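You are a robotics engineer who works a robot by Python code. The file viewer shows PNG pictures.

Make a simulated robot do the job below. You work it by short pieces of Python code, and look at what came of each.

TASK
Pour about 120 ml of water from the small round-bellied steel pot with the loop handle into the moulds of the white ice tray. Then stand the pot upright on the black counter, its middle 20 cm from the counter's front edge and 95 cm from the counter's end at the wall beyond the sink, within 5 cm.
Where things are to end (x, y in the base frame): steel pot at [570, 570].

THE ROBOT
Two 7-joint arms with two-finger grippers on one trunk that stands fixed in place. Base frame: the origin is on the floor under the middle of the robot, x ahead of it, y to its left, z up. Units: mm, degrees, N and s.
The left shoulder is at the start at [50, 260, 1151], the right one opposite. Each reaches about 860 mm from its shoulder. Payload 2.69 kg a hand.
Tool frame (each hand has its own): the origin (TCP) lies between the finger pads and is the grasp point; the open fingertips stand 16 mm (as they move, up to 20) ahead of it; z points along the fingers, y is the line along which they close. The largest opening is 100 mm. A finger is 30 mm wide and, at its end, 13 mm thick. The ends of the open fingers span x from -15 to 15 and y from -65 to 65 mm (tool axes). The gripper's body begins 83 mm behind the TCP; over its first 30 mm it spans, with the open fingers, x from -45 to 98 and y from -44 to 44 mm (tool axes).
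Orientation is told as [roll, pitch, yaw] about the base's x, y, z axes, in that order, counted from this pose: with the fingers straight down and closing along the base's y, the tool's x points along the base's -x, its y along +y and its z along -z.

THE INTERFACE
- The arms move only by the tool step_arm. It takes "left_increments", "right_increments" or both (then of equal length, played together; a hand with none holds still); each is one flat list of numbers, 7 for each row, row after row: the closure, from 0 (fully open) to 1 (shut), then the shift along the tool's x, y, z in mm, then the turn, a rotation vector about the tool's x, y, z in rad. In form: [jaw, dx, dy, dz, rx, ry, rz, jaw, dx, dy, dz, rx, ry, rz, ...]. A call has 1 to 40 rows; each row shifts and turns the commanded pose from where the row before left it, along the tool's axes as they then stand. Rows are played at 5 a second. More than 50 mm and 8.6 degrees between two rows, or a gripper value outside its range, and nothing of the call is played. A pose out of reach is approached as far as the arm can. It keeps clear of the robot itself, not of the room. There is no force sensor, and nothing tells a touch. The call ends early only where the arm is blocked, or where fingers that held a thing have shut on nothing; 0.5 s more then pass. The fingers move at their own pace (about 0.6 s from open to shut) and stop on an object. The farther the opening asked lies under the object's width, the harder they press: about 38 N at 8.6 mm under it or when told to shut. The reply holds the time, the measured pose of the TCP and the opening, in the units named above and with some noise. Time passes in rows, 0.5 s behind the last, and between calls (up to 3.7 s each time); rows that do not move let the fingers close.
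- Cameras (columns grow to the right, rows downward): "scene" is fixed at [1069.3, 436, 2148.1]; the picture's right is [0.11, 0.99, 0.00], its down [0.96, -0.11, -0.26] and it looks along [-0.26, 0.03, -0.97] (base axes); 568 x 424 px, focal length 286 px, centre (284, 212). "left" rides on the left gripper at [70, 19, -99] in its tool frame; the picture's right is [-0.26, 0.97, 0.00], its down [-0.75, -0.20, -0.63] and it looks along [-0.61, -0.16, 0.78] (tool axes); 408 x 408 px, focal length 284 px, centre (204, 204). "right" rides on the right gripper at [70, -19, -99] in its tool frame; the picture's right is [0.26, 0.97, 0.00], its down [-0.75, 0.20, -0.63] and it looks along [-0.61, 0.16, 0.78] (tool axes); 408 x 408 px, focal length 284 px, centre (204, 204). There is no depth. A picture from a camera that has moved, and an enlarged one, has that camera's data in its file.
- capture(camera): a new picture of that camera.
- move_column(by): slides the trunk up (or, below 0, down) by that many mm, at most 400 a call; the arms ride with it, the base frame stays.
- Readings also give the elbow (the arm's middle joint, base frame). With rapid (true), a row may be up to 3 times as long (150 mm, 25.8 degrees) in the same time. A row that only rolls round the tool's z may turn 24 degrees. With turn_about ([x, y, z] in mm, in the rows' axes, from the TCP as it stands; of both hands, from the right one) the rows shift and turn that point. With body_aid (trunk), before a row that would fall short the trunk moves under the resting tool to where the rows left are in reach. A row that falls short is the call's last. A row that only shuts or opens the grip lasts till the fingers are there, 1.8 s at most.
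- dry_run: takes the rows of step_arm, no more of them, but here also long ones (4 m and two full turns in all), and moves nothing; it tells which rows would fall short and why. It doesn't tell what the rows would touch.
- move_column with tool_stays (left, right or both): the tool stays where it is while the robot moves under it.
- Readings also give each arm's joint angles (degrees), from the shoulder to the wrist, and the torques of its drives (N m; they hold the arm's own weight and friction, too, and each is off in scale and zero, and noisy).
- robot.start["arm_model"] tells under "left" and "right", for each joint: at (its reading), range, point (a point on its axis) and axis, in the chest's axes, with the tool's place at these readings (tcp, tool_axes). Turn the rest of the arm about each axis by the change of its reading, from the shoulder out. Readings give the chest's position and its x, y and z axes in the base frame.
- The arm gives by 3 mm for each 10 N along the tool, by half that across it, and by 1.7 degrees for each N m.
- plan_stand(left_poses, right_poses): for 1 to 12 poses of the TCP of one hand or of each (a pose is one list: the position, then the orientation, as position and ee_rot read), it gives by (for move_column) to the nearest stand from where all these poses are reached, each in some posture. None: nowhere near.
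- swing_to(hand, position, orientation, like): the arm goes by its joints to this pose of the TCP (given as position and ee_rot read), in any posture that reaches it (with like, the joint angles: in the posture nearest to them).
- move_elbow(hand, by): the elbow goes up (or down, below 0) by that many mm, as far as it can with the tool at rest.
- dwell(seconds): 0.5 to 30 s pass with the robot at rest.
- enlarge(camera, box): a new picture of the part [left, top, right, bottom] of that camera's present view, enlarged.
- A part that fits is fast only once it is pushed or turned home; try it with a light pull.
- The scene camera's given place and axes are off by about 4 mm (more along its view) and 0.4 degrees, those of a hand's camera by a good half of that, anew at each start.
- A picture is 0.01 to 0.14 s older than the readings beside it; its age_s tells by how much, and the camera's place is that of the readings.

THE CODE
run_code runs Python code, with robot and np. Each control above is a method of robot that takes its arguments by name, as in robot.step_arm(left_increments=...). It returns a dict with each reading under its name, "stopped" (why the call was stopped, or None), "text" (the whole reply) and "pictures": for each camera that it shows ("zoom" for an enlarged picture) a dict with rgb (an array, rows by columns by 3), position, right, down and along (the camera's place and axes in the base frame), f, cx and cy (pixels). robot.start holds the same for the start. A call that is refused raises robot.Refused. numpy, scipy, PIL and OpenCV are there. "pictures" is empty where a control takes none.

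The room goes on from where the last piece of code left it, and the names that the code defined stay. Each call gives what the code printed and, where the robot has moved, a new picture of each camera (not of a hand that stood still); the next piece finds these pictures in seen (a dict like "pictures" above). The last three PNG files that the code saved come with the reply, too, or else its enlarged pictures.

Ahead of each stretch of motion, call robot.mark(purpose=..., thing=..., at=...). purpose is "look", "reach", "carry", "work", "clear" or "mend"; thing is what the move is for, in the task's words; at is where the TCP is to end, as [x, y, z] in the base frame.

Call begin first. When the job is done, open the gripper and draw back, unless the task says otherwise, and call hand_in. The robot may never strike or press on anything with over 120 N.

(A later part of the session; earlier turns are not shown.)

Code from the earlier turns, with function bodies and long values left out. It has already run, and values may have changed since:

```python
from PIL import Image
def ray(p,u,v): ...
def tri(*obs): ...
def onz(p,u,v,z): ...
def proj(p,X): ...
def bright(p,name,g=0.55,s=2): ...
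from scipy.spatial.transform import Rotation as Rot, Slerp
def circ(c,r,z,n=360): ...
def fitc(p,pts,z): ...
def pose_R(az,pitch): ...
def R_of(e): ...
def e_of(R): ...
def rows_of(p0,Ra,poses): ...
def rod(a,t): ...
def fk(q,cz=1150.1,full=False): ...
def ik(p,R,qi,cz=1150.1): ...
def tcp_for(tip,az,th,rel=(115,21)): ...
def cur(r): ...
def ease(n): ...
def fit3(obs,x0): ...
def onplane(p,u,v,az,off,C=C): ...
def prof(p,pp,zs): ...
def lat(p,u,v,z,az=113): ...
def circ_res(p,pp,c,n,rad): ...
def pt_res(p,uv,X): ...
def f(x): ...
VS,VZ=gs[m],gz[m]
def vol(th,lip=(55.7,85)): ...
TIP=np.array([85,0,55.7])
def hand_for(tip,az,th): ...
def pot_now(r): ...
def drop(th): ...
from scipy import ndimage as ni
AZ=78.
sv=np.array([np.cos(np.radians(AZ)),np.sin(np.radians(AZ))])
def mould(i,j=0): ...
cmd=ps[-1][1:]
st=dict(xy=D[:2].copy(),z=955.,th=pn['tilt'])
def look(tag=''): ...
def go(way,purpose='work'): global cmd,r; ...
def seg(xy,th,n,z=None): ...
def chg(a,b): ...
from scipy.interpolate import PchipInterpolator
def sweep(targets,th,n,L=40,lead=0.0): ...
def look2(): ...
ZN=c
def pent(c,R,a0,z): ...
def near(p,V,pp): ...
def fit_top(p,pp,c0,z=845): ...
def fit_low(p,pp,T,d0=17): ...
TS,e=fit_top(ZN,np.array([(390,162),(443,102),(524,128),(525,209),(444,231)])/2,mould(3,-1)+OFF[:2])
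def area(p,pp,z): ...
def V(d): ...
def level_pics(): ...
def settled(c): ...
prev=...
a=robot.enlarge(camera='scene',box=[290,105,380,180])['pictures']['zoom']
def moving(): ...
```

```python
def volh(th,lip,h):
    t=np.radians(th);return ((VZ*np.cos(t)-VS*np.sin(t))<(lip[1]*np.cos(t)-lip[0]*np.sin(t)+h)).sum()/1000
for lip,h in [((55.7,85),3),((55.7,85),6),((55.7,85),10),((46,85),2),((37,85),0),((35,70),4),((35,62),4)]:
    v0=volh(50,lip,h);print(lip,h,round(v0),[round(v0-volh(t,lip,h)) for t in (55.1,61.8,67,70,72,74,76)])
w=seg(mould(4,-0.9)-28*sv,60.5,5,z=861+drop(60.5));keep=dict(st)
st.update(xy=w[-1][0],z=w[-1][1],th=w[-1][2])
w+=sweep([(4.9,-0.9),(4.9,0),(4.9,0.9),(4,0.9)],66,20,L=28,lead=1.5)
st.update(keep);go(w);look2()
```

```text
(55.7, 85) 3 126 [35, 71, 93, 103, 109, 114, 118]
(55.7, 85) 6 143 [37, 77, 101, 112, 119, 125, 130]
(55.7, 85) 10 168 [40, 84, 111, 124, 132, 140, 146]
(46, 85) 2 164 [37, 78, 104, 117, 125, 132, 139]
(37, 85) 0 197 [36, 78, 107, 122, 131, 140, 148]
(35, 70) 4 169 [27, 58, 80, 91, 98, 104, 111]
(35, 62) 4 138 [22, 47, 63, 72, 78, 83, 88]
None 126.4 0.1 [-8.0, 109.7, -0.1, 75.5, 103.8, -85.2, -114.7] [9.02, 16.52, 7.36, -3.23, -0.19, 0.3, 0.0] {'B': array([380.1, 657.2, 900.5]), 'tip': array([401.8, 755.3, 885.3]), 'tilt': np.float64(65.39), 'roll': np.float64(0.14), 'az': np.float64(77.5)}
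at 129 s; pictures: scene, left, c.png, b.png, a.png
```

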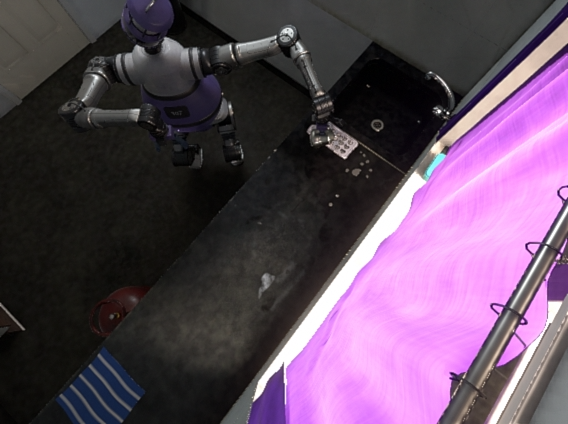

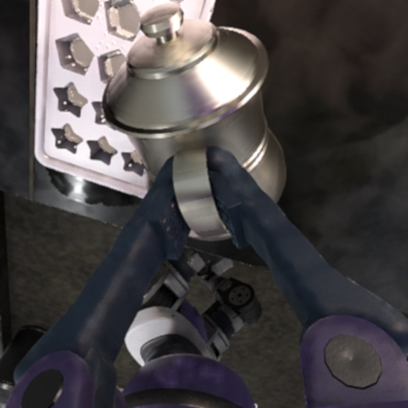

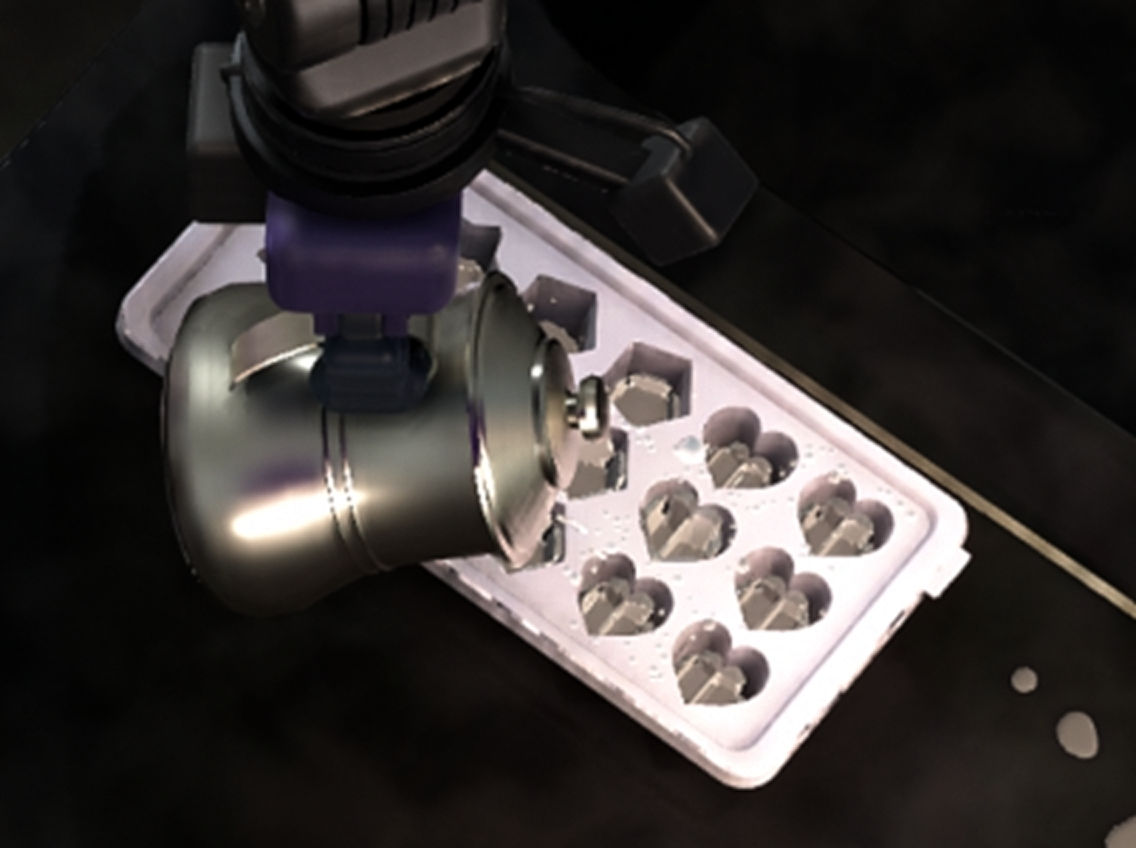

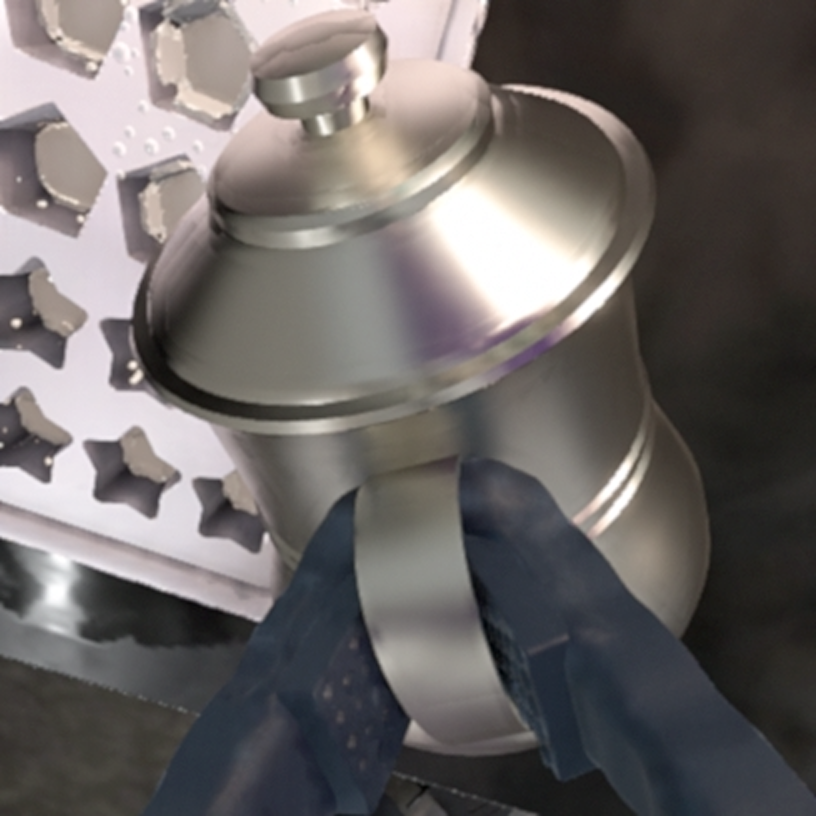

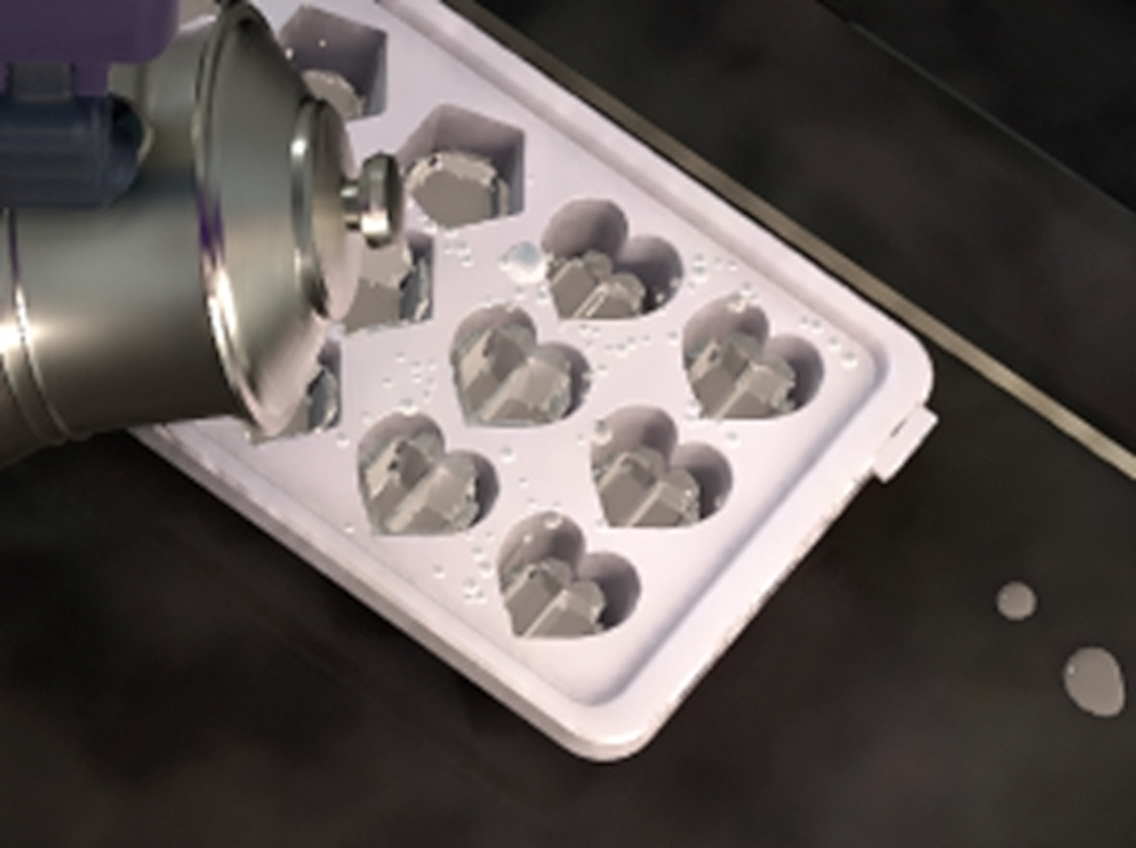

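```python
S3=robot.enlarge(camera='scene',box=[322,128,364,162])['pictures']['zoom']
w=seg(mould(2,0.9)-22*sv,66.3,6,z=861+drop(66.3));keep=dict(st)
st.update(xy=w[-1][0],z=w[-1][1],th=w[-1][2])
w+=sweep([(1,0.9),(0.3,0.5),(0.3,-0.5),(1,-0.9),(2,-0.9)],72.5,24,L=21,lead=1.3)
st.update(keep);go(w);look2()
```

```text
None 140.1 0.1 [25.5, 111.5, -33.4, 81.4, 108.4, -88.2, -121.3] [6.29, 15.27, 7.08, -2.59, -0.15, 0.23, 0.04] {'B': array([292. , 657.1, 904. ]), 'tip': array([312.8, 752.9, 877.4]), 'tilt': np.float64(71.89), 'roll': np.float64(-0.36), 'az': np.float64(77.6)}
at 142 s; pictures: scene, left, c.png, b.png, a.png
```

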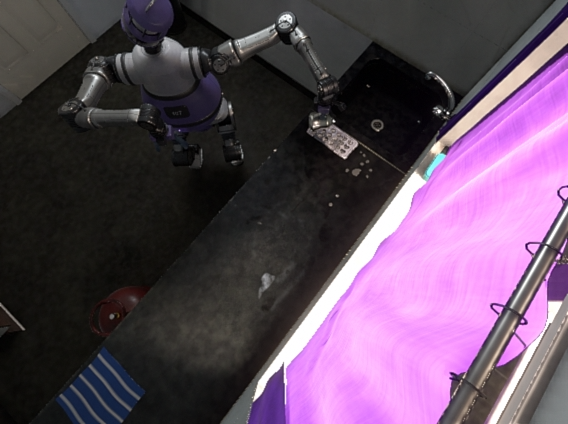

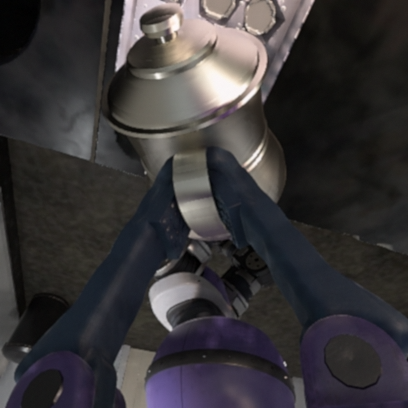

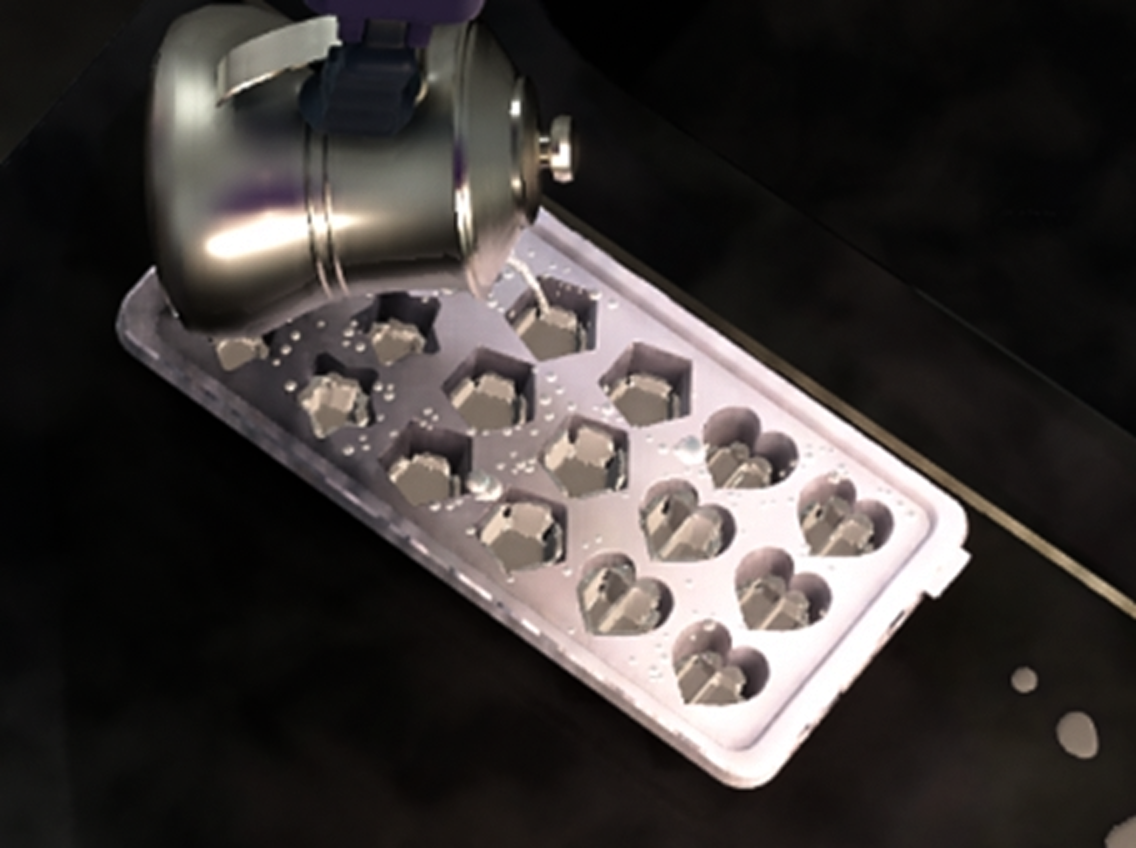

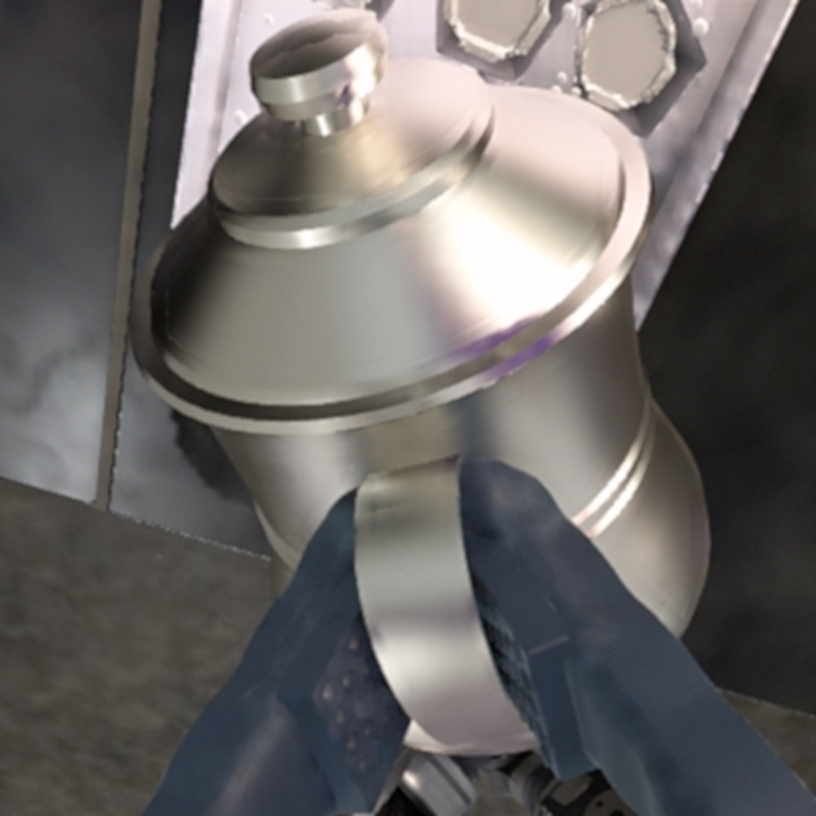

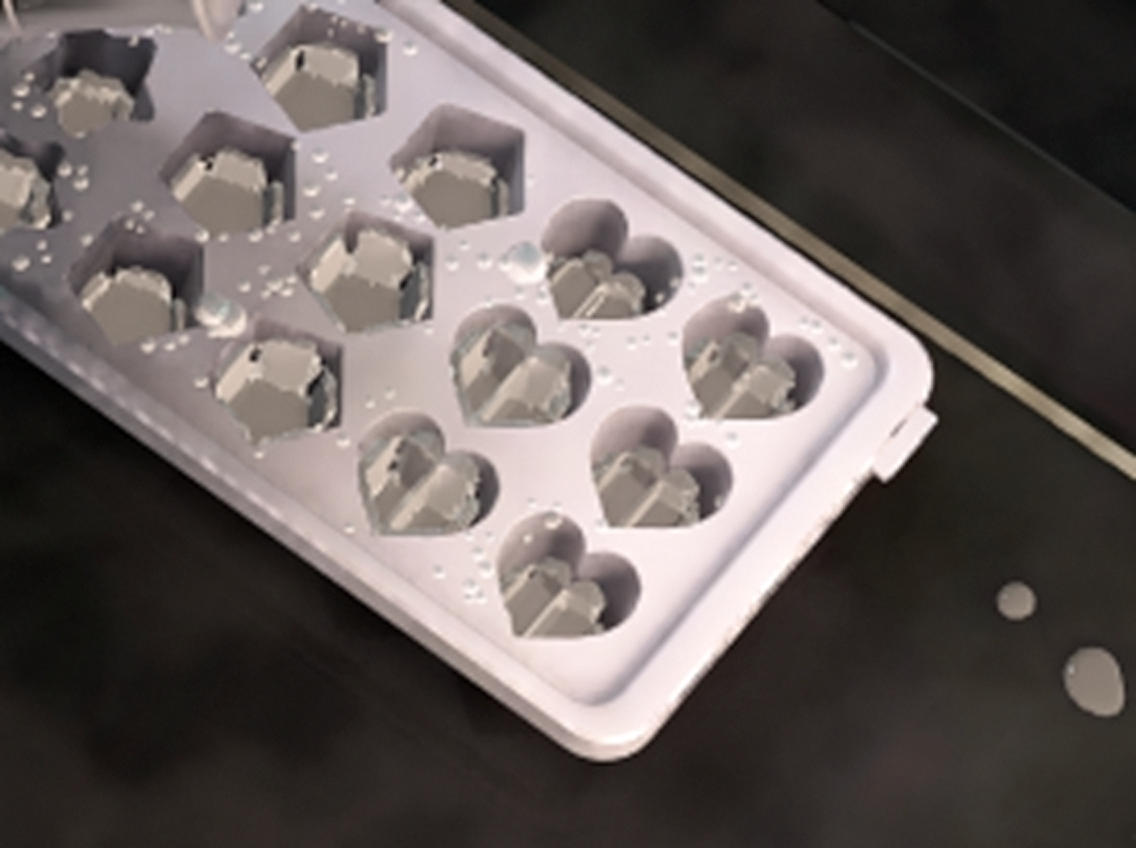

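```python
print(moving())
a=robot.enlarge(camera='scene',box=[305,112,347,146])['pictures']['zoom'];bright(a,'a.png',0.7)
b=robot.enlarge(camera='left',box=[190,0,290,100])['pictures']['zoom'];bright(b,'b.png',0.9)
```

```text
0
at 142 s; pictures: a.png, b.png
```

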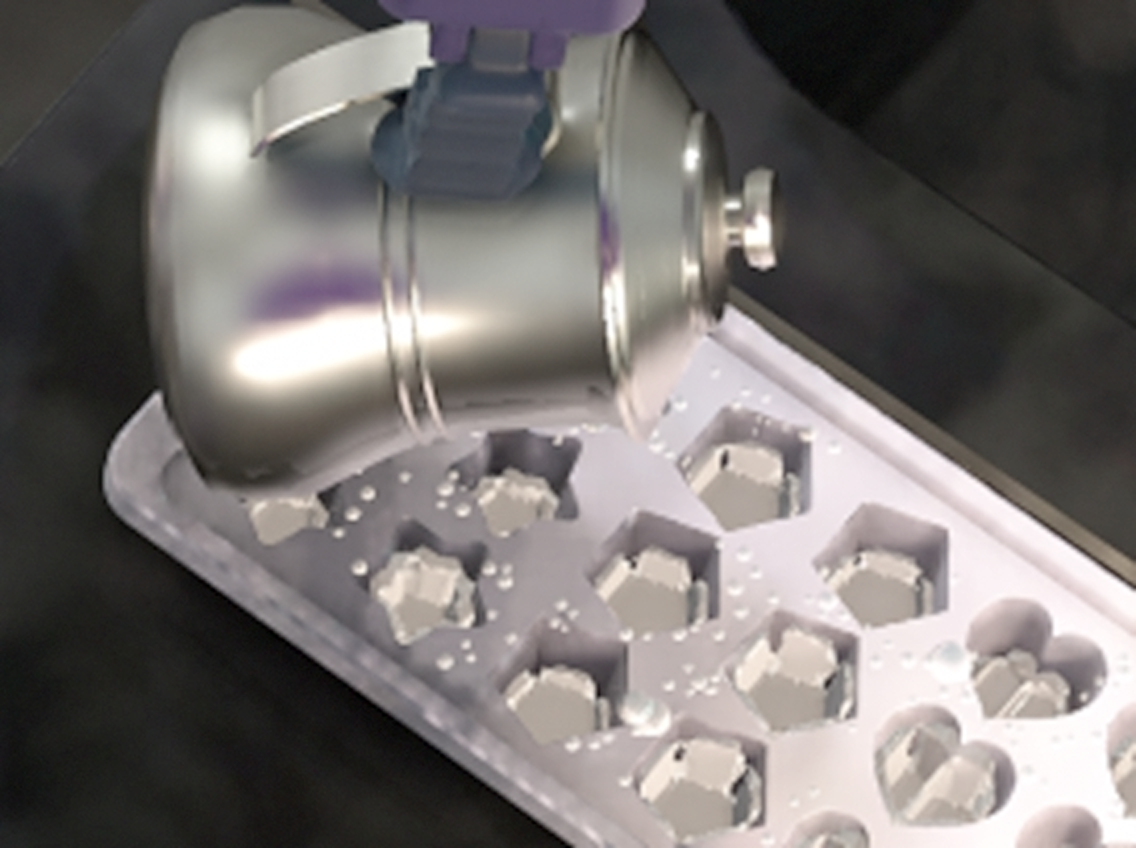

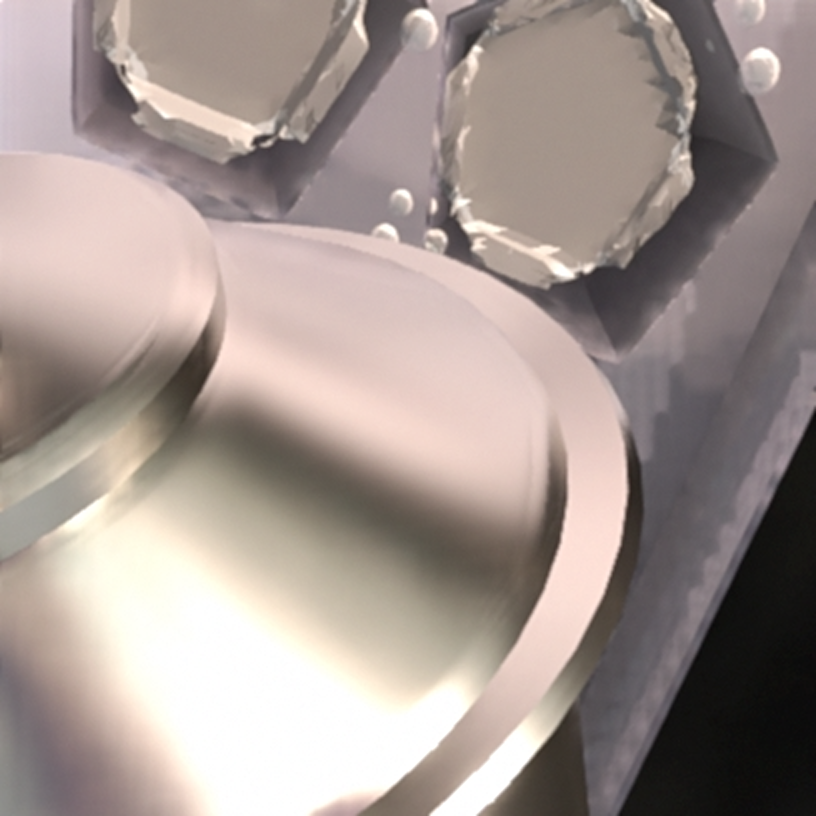

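```python
r=robot.dwell(seconds=3);print(r['clock'],moving())
S4=robot.enlarge(camera='scene',box=[322,128,364,162])['pictures']['zoom'];bright(S4,'a.png',0.9)
```

```text
144.7 0
at 145 s; pictures: scene, a.png
```

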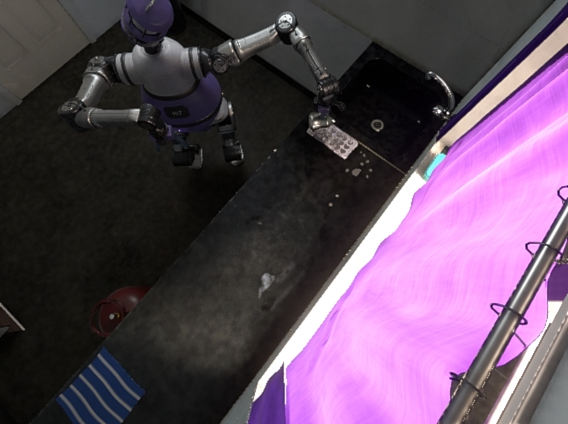

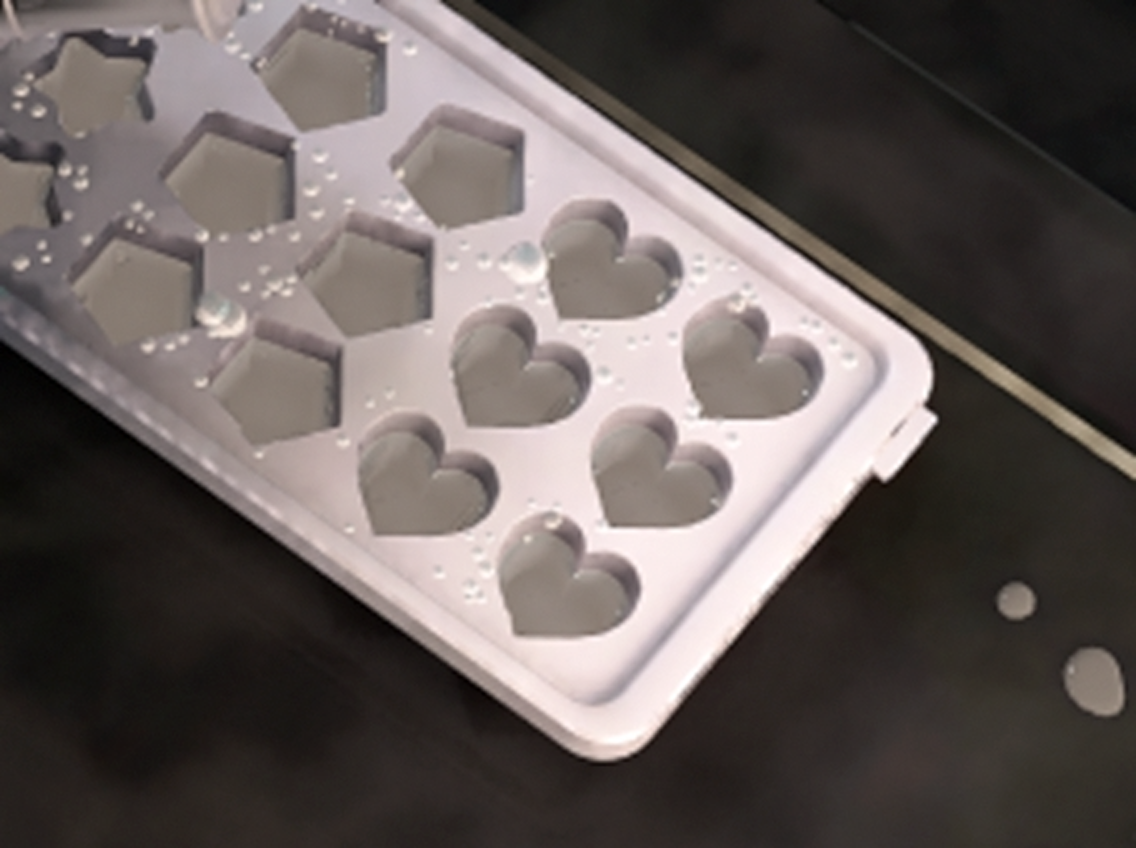

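```python
H4=robot.enlarge(camera='left',box=[190,0,290,100])['pictures']['zoom'];bright(H4,'b.png',0.9)
def crop(p): return np.array(Image.fromarray(p['rgb']).crop((140,40,280,180)).resize((560,560),Image.BICUBIC))
Image.fromarray(np.hstack([crop(ZN),crop(S4)])).save('a.png')
def wallprof(p,T,edge):
    ds=np.arange(-4,25,0.25);out=[]
    for d in ds:
        Vv=pent(T[:2],T[2]*(1-0.235*d/21.5),T[3],845-d);a,b=Vv[edge],Vv[(edge+1)%5]
        U=proj(p,a+np.outer(np.linspace(0.3,0.7,15),b-a))-0.5
        out.append([ni.map_coordinates(p['rgb'][...,c].astype(float),[U[:,1],U[:,0]],order=1).mean() for c in range(3)])
    return ds,np.array(out)
print(proj(ZN,pent(TS[:2],TS[2],TS[3],845))*2)
def edges(p,T,e):
    ds,o=wallprof(p,T,e);g=np.gradient(ni.gaussian_filter1d(o[:,1],1.5));top=ds[np.argmin(g[ds<2.5])];m=ds>2;return top,ds[m][np.argmax(g[m])]
for dx in [(0,0),(22,-22.7),(44,-45.4),(44-25.2,-45.4-24.6)]:
    T_=TS.copy();T_[:2]+=dx
    print([edges(p,T_,2) for p in (ZN,S4)])
print([(d,round(V(d))) for d in (15,7.5,7,6.5,5,4.5,4)])
```

```text
[[442.45906907 229.24550429]
 [526.16808838 208.06681515]
 [525.40266066 129.35441442]
 [441.65278927 101.91902072]
 [390.31796763 163.42228292]]
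[(np.float64(0.0), np.float64(15.5)), (np.float64(0.0), np.float64(7.0))]
[(np.float64(-0.25), np.float64(15.0)), (np.float64(-0.5), np.float64(6.75))]
[(np.float64(-0.75), np.float64(14.5)), (np.float64(-0.5), np.float64(6.25))]
[(np.float64(-1.25), np.float64(21.0)), (np.float64(2.0), np.float64(6.0))]
[(15, 41), (7.5, 98), (7, 102), (6.5, 107), (5, 120), (4.5, 124), (4, 128)]
at 145 s; pictures: b.png, a.png
```

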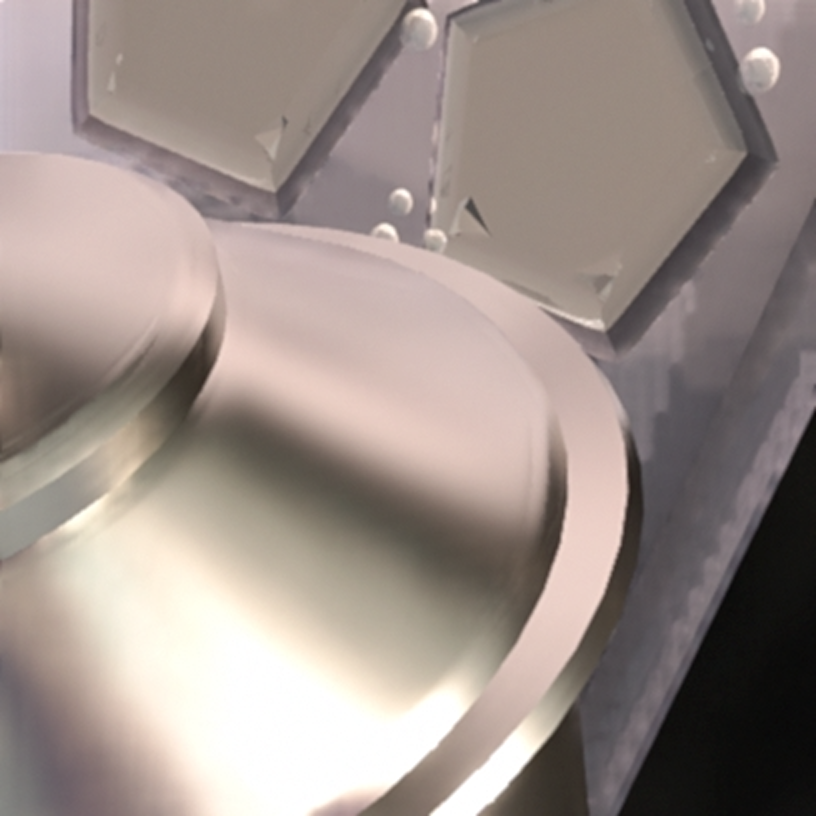

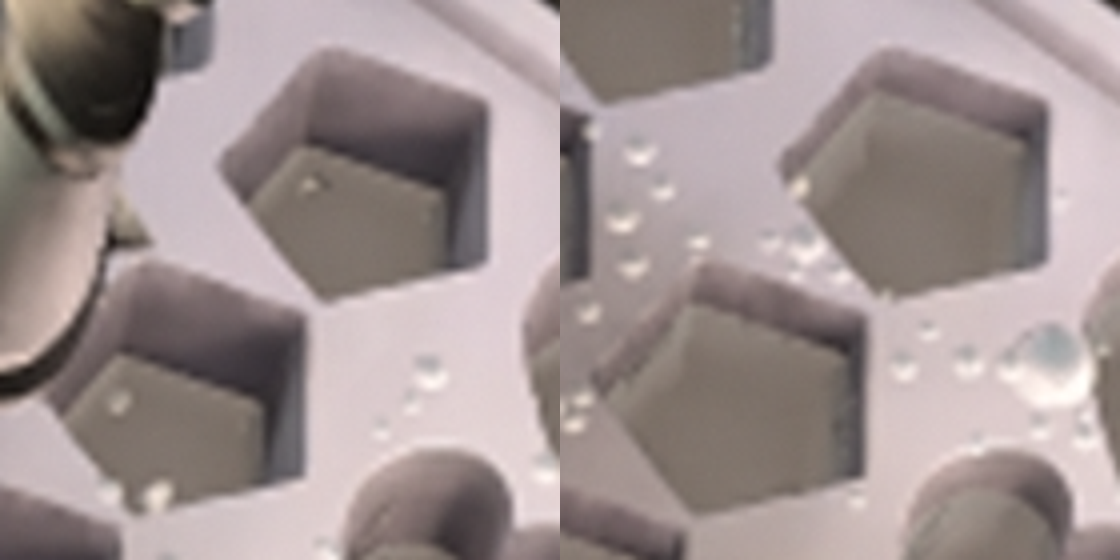

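```python
w=sweep([(3,-0.8),(3,0),(3,0.7),(2,0.7),(2,0)],80,24,L=18,lead=1.2)
w=[(xy,max(z,872),th) for xy,z,th in w]
go(w);look2()
```

```text
None 149.8 0.1 [15.9, 101.9, -14.4, 71.1, 105.1, -100.7, -122.6] [6.48, 16.87, 7.42, -1.06, -0.02, 0.06, 0.05] {'B': array([313.4, 645.3, 914.7]), 'tip': array([333.6, 736.7, 875.3]), 'tilt': np.float64(79.59), 'roll': np.float64(-0.04), 'az': np.float64(77.5)}
at 151 s; pictures: scene, left, c.png, b.png, a.png
```

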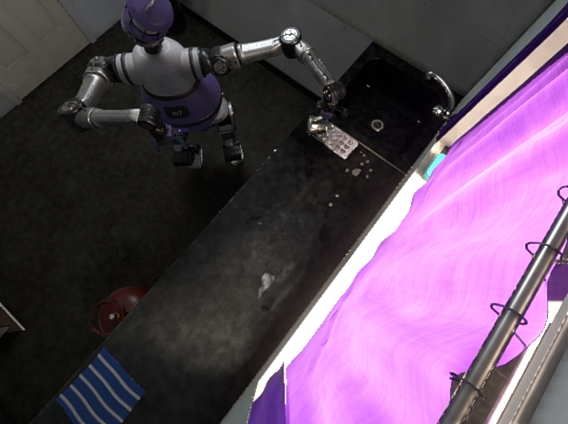

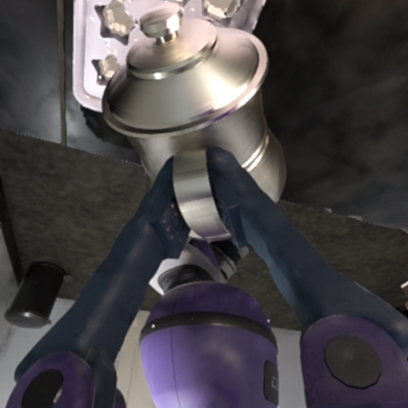

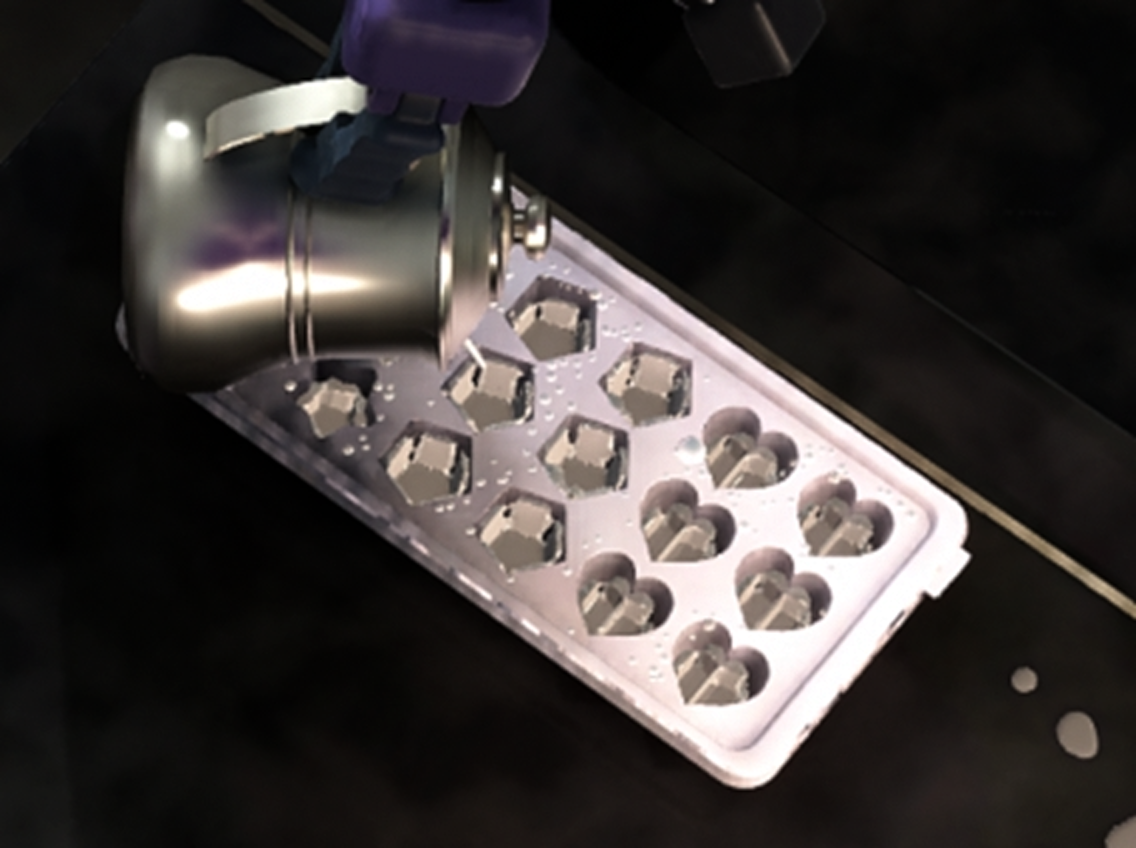

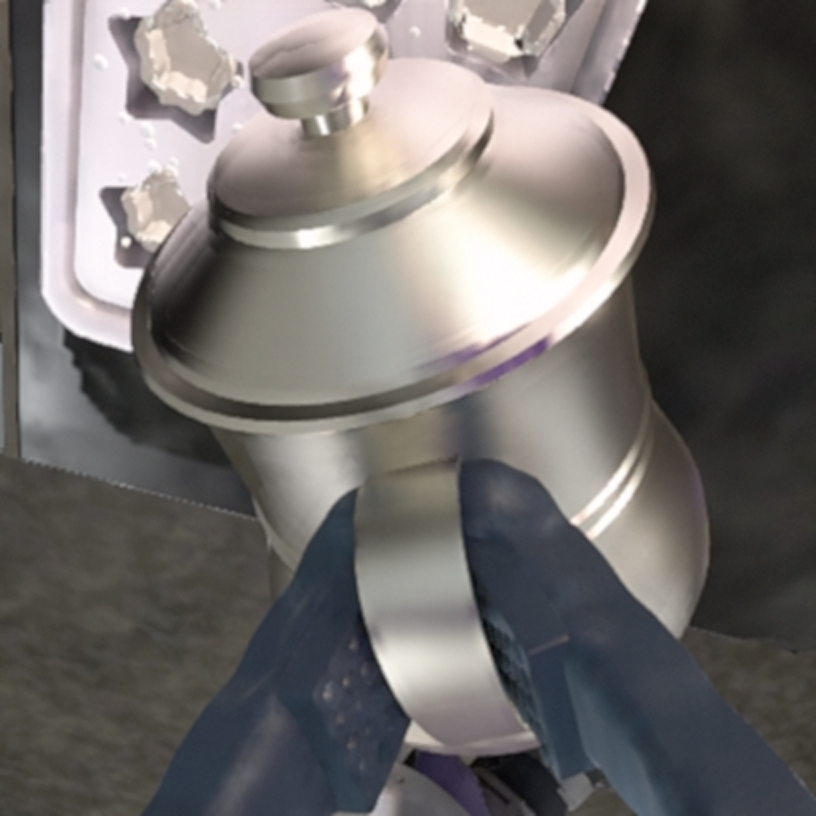

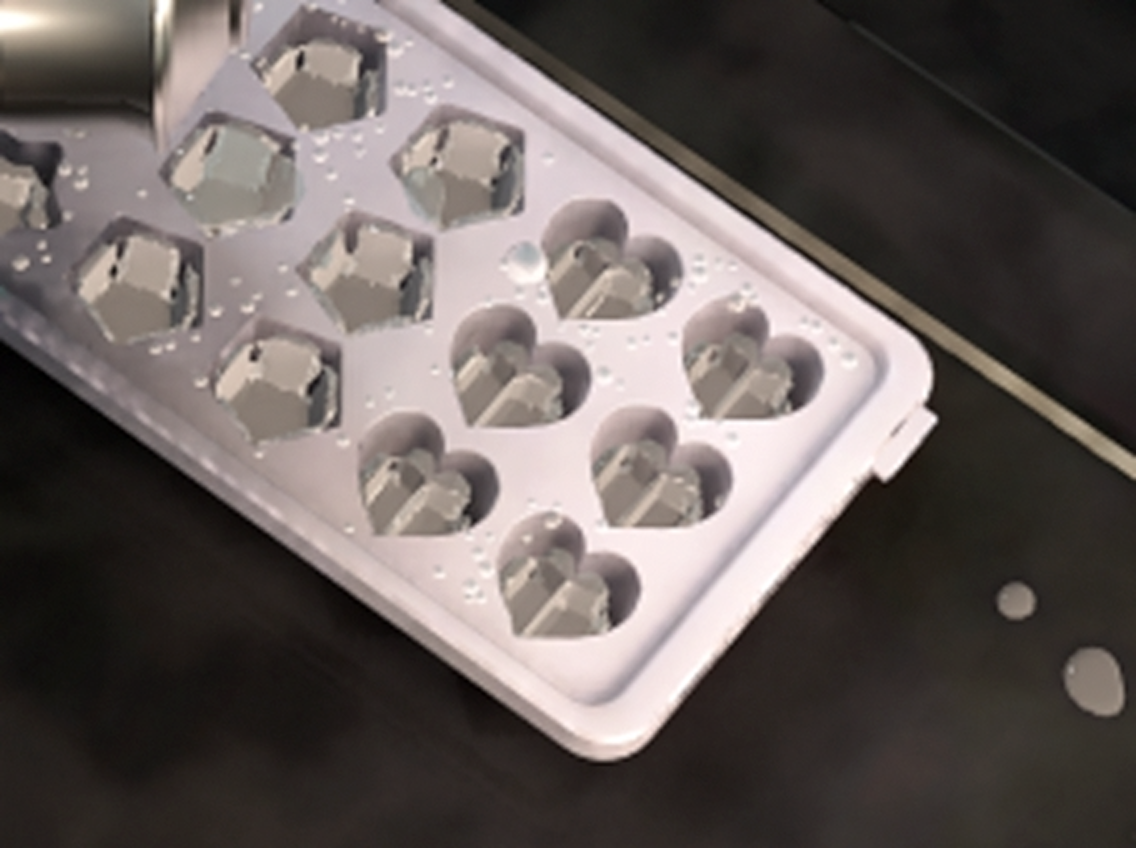

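```python
r=robot.dwell(seconds=3);print(r['clock'],moving())
S5=robot.enlarge(camera='scene',box=[322,128,364,162])['pictures']['zoom'];bright(S5,'a.png',0.9)
for dx in [(0,0),(22,-22.7),(44,-45.4)]:
    T_=TS.copy();T_[:2]+=dx;print(edges(S5,T_,2))
```

```text
154.0 0
(np.float64(0.0), np.float64(5.0))
(np.float64(-0.25), np.float64(4.5))
(np.float64(-0.75), np.float64(4.0))
at 154 s; pictures: scene, a.png
```

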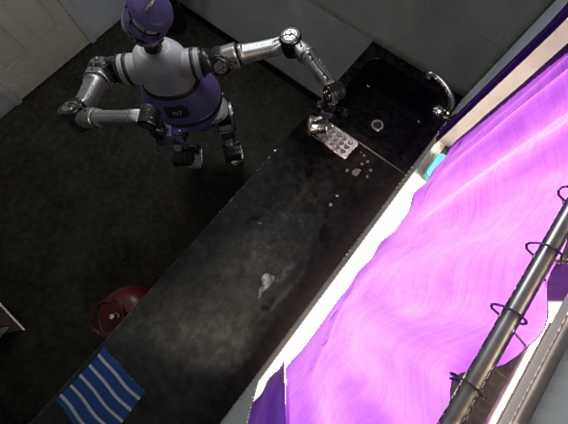

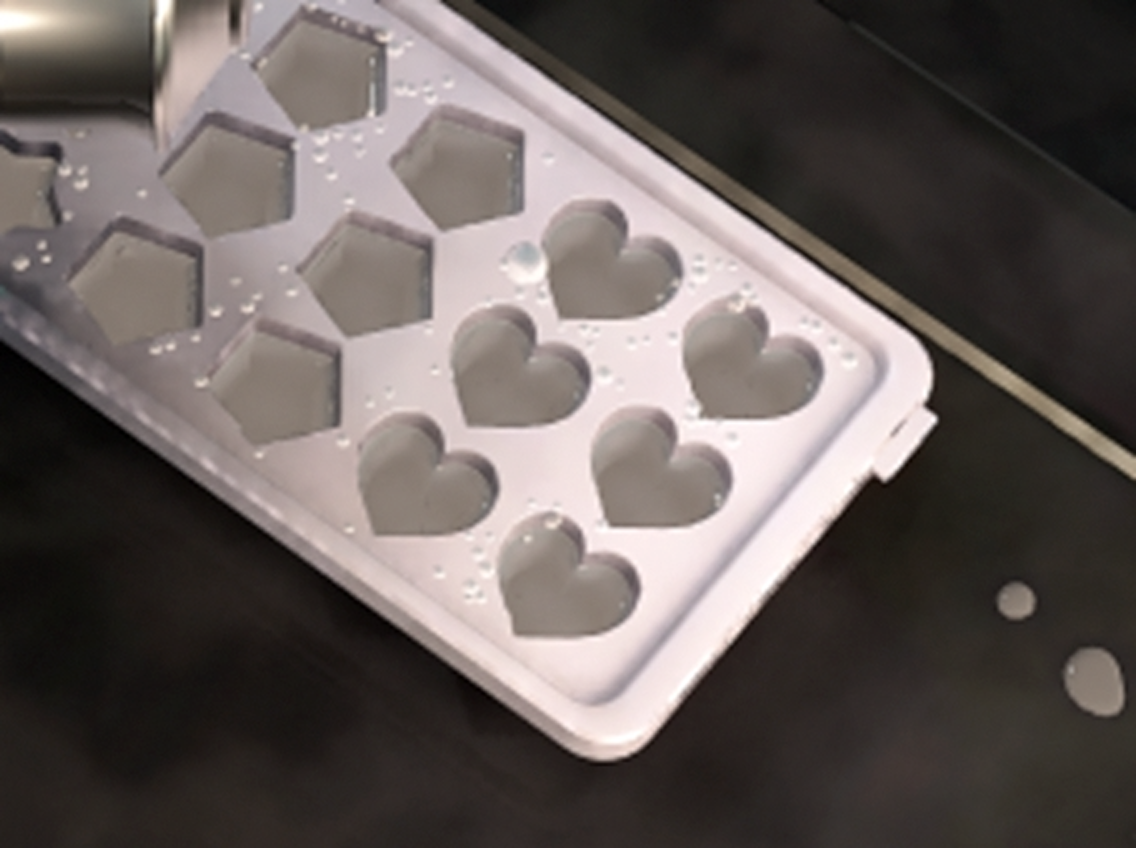

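```python
AZF=72.;sF=np.array([np.cos(np.radians(AZF)),np.sin(np.radians(AZF)),0])
RpE=pose_R(AZF,-1.0);tipE=np.array([570,570,820.3])+1.2*sF+RpE@TIP
x0,y0=st['xy']
K=np.array([[0,x0,y0,st['z'],st['th'],AZ],[2,x0,y0,880,74,AZ],[6,x0+8,y0+3,915,52,AZ],[11,395,742,958,22,77],[16,505,682,958,2,74],[20,*(tipE[:2]+[-14,10]),935,-1,AZF],[23,*tipE[:2],tipE[2]+9,-1,AZF],[26,*tipE,-1,AZF]])
f=PchipInterpolator(K[:,0],K[:,1:]);W=f(np.arange(1,27))
print([(round(w[2]-drop(w[3]))) for w in W])
ps=[(1,*hand_for(w[:3],w[4],w[3])) for w in W]
rows=rows_of(*cmd,ps);A_=np.array(rows).reshape(-1,7);print(np.linalg.norm(A_[:,1:4],axis=1).max(),np.degrees(np.linalg.norm(A_[:,4:],axis=1).max()))
d=robot.dry_run(left_increments=rows)['text'];print(d)
if d.startswith('every'):
    robot.mark(purpose='carry',thing='steel pot',at=ps[-1][1].round().tolist())
    r=robot.step_arm(left_increments=rows);cmd=ps[-1][1:];print(r['text'],pot_now(r))
    b=robot.enlarge(camera='left',box=[60,0,320,260])['pictures']['zoom'];bright(b,'b.png',0.7)
    a=robot.enlarge(camera='scene',box=[255,110,375,205])['pictures']['zoom'];bright(a,'c.png',0.7)
```

```text
[869, 869, 870, 871, 873, 875, 877, 881, 885, 887, 885, 881, 878, 876, 874, 874, 871, 865, 857, 850, 843, 836, 830, 826, 823, 821]
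28.69077169867467 6.364205827613027
every row is in reach
clock: 159.6
left_position: [554.4, 517.9, 886.8]
left_ee_rot: [1.3, 74.2, -105.2]
left_gripper_width: 0.1
left_joint angles: [-66.5, 144.8, 25.8, 93.6, 49.4, -90.5, -38.7]
left_joint torques: [17.88, 1.81, 4.29, -3.07, -1.03, -1.07, 0.0]
left_elbow: [308.9, 442.4, 1176.2]
right_position: [442.9, 33.8, 1068.1]
right_ee_rot: [0.1, 0.0, 0.0]
right_gripper_width: 99.9
right_joint angles: [110.8, 4.7, -83.1, 79.1, -70.9, 101.8, -102.4]
right_joint torques: [21.6, 1.79, 6.85, -3.18, 0.13, 0.06, 0.08]
right_elbow: [359.0, -266.7, 1204.2]
left joints allow a turn about the tool's z of: [130.0, -210.0]
trunk travel left (down, up): [-139.0, 184.0]
chest position: [-0.3, -0.5, 1080.8]
chest axes: [[1.0, 0.0, -0.0001], [0.0, 1.0, -0.0003], [0.0001, 0.0003, 1.0]] {'B': array([568. , 570.3, 823.1]), 'tip': array([584.8, 621. , 909.5]), 'tilt': np.float64(-1.53), 'roll': np.float64(0.01), 'az': np.float64(71.6)}
at 160 s; pictures: scene, left, b.png, c.png
```

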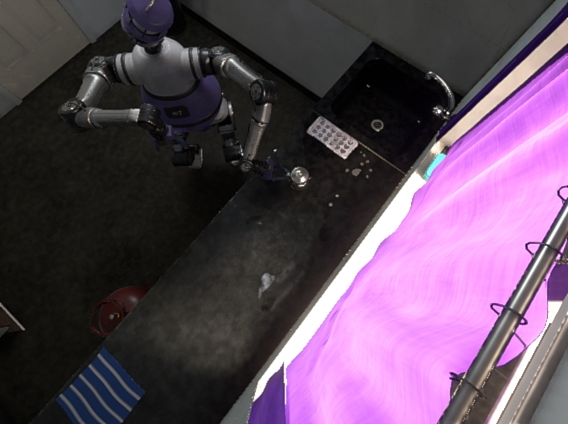

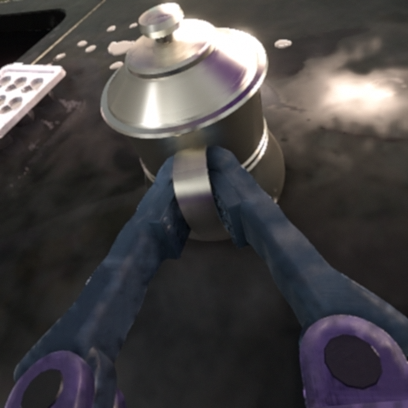

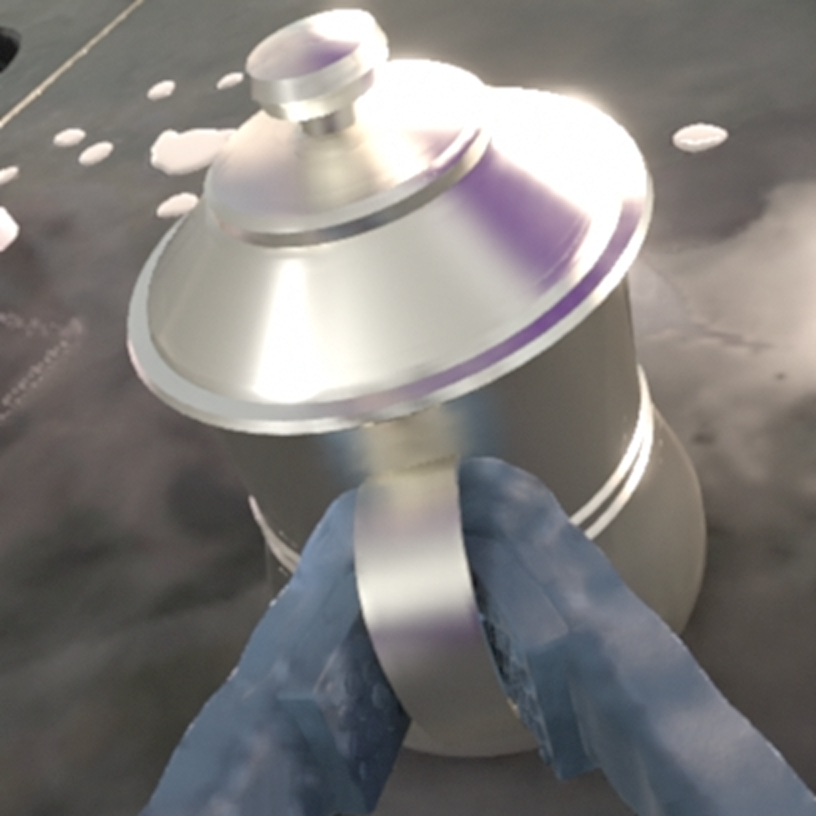

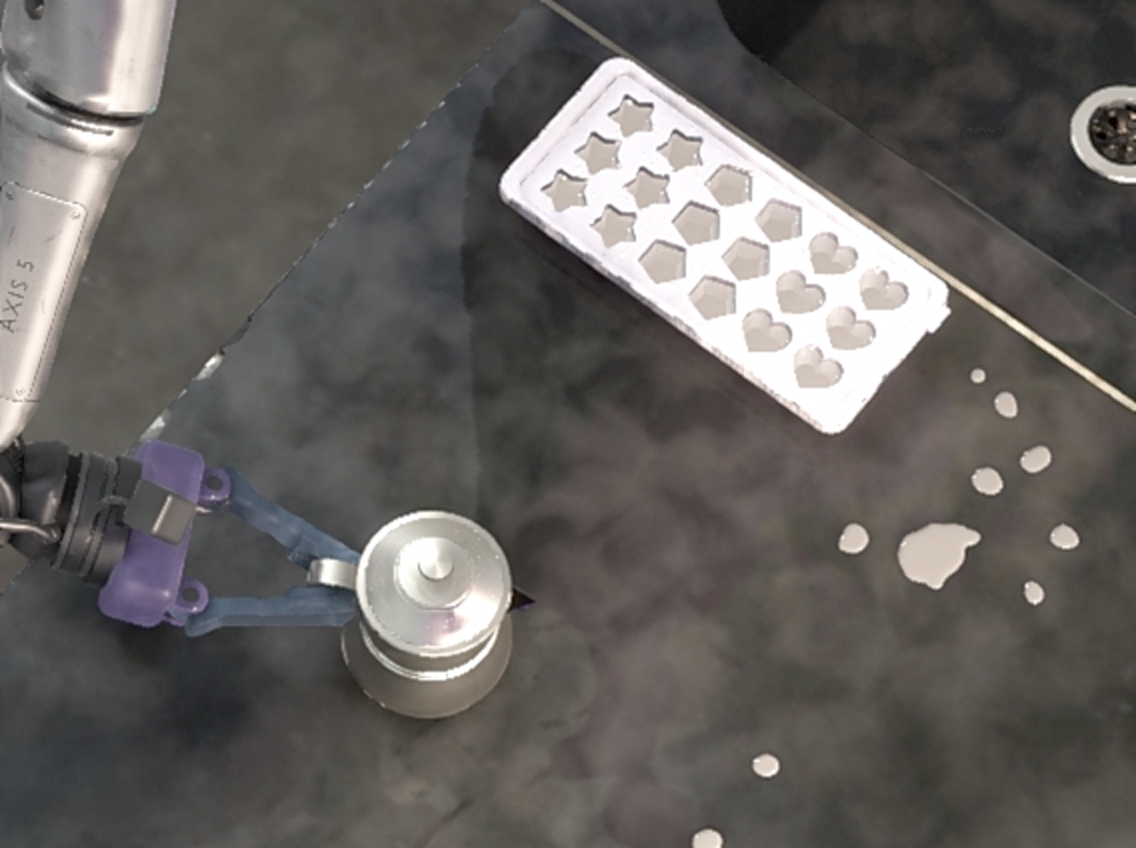

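```python
p0,Ra=cmd;p1=p0+[0,0,-3.5]
Rend=pose_R(AZF,45);sl=Slerp([0,1],Rot.from_matrix([Ra,Rend]))
down=[(1,p0+[0,0,-2],Ra),(1,p1,Ra)]
ps=[(0.8,p1-1.5*sF,Ra),(0.55,p1-4*sF,Ra),(0.3,p1-9*sF+[0,0,2],Ra)]
for t in ease(8):
    ps.append((max(0,0.3-1.5*t),p1-(9+56*(1-(1-t)**2))*sF+[0,0,2+115*t],sl(t).as_matrix()))
d=robot.dry_run(left_increments=rows_of(p0,Ra,down+ps))['text'];print(d)
if d.startswith('every'):
    robot.mark(purpose='carry',thing='steel pot',at=p1.round().tolist())
    r=robot.step_arm(left_increments=rows_of(p0,Ra,down));print(r['stopped'],r['left_position'],r['left_joint torques'])
    robot.mark(purpose='clear',thing='steel pot',at=ps[-1][1].round().tolist())
    r=robot.step_arm(left_increments=rows_of(p1,Ra,ps));print(r['text'])
    ZZ=robot.enlarge(camera='scene',box=[255,110,375,205])['pictures']['zoom'];bright(ZZ,'c.png',0.7)
    ZY=robot.enlarge(camera='scene',box=[296,105,366,165])['pictures']['zoom'];bright(ZY,'a.png',1.0)
```

```text
every row is in reach
None [555.4, 517.3, 885.4] [15.3, 1.77, 3.9, -2.59, -0.39, -0.01, 0.07]
clock: 162.8
left_position: [535.2, 454.2, 998.2]
left_ee_rot: [0.1, 45.4, -108.5]
left_gripper_width: 99.6
left_joint angles: [-46.5, 134.2, 40.4, 100.7, 74.4, -89.8, -63.8]
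left_joint torques: [15.01, 3.61, 6.13, -3.04, -0.73, -0.09, -0.04]
left_elbow: [235.2, 486.2, 1235.9]
right_position: [443.0, 33.4, 1068.0]
right_ee_rot: [0.1, 0.0, 0.0]
right_gripper_width: 99.9
right_joint angles: [110.7, 4.8, -83.1, 79.1, -70.9, 101.8, -102.4]
right_joint torques: [23.18, 1.22, 6.68, -2.88, 0.26, 0.02, 0.12]
right_elbow: [359.0, -266.7, 1204.2]
left joints allow a turn about the tool's z of: [110.0, -240.0]
trunk travel left (down, up): [-139.0, 184.0]
chest position: [-1.0, -0.1, 1081.4]
chest axes: [[1.0, 0.0, -0.0001], [0.0, 1.0, 0.0001], [0.0001, -0.0001, 1.0]]
at 163 s; pictures: scene, left, c.png, a.png
```

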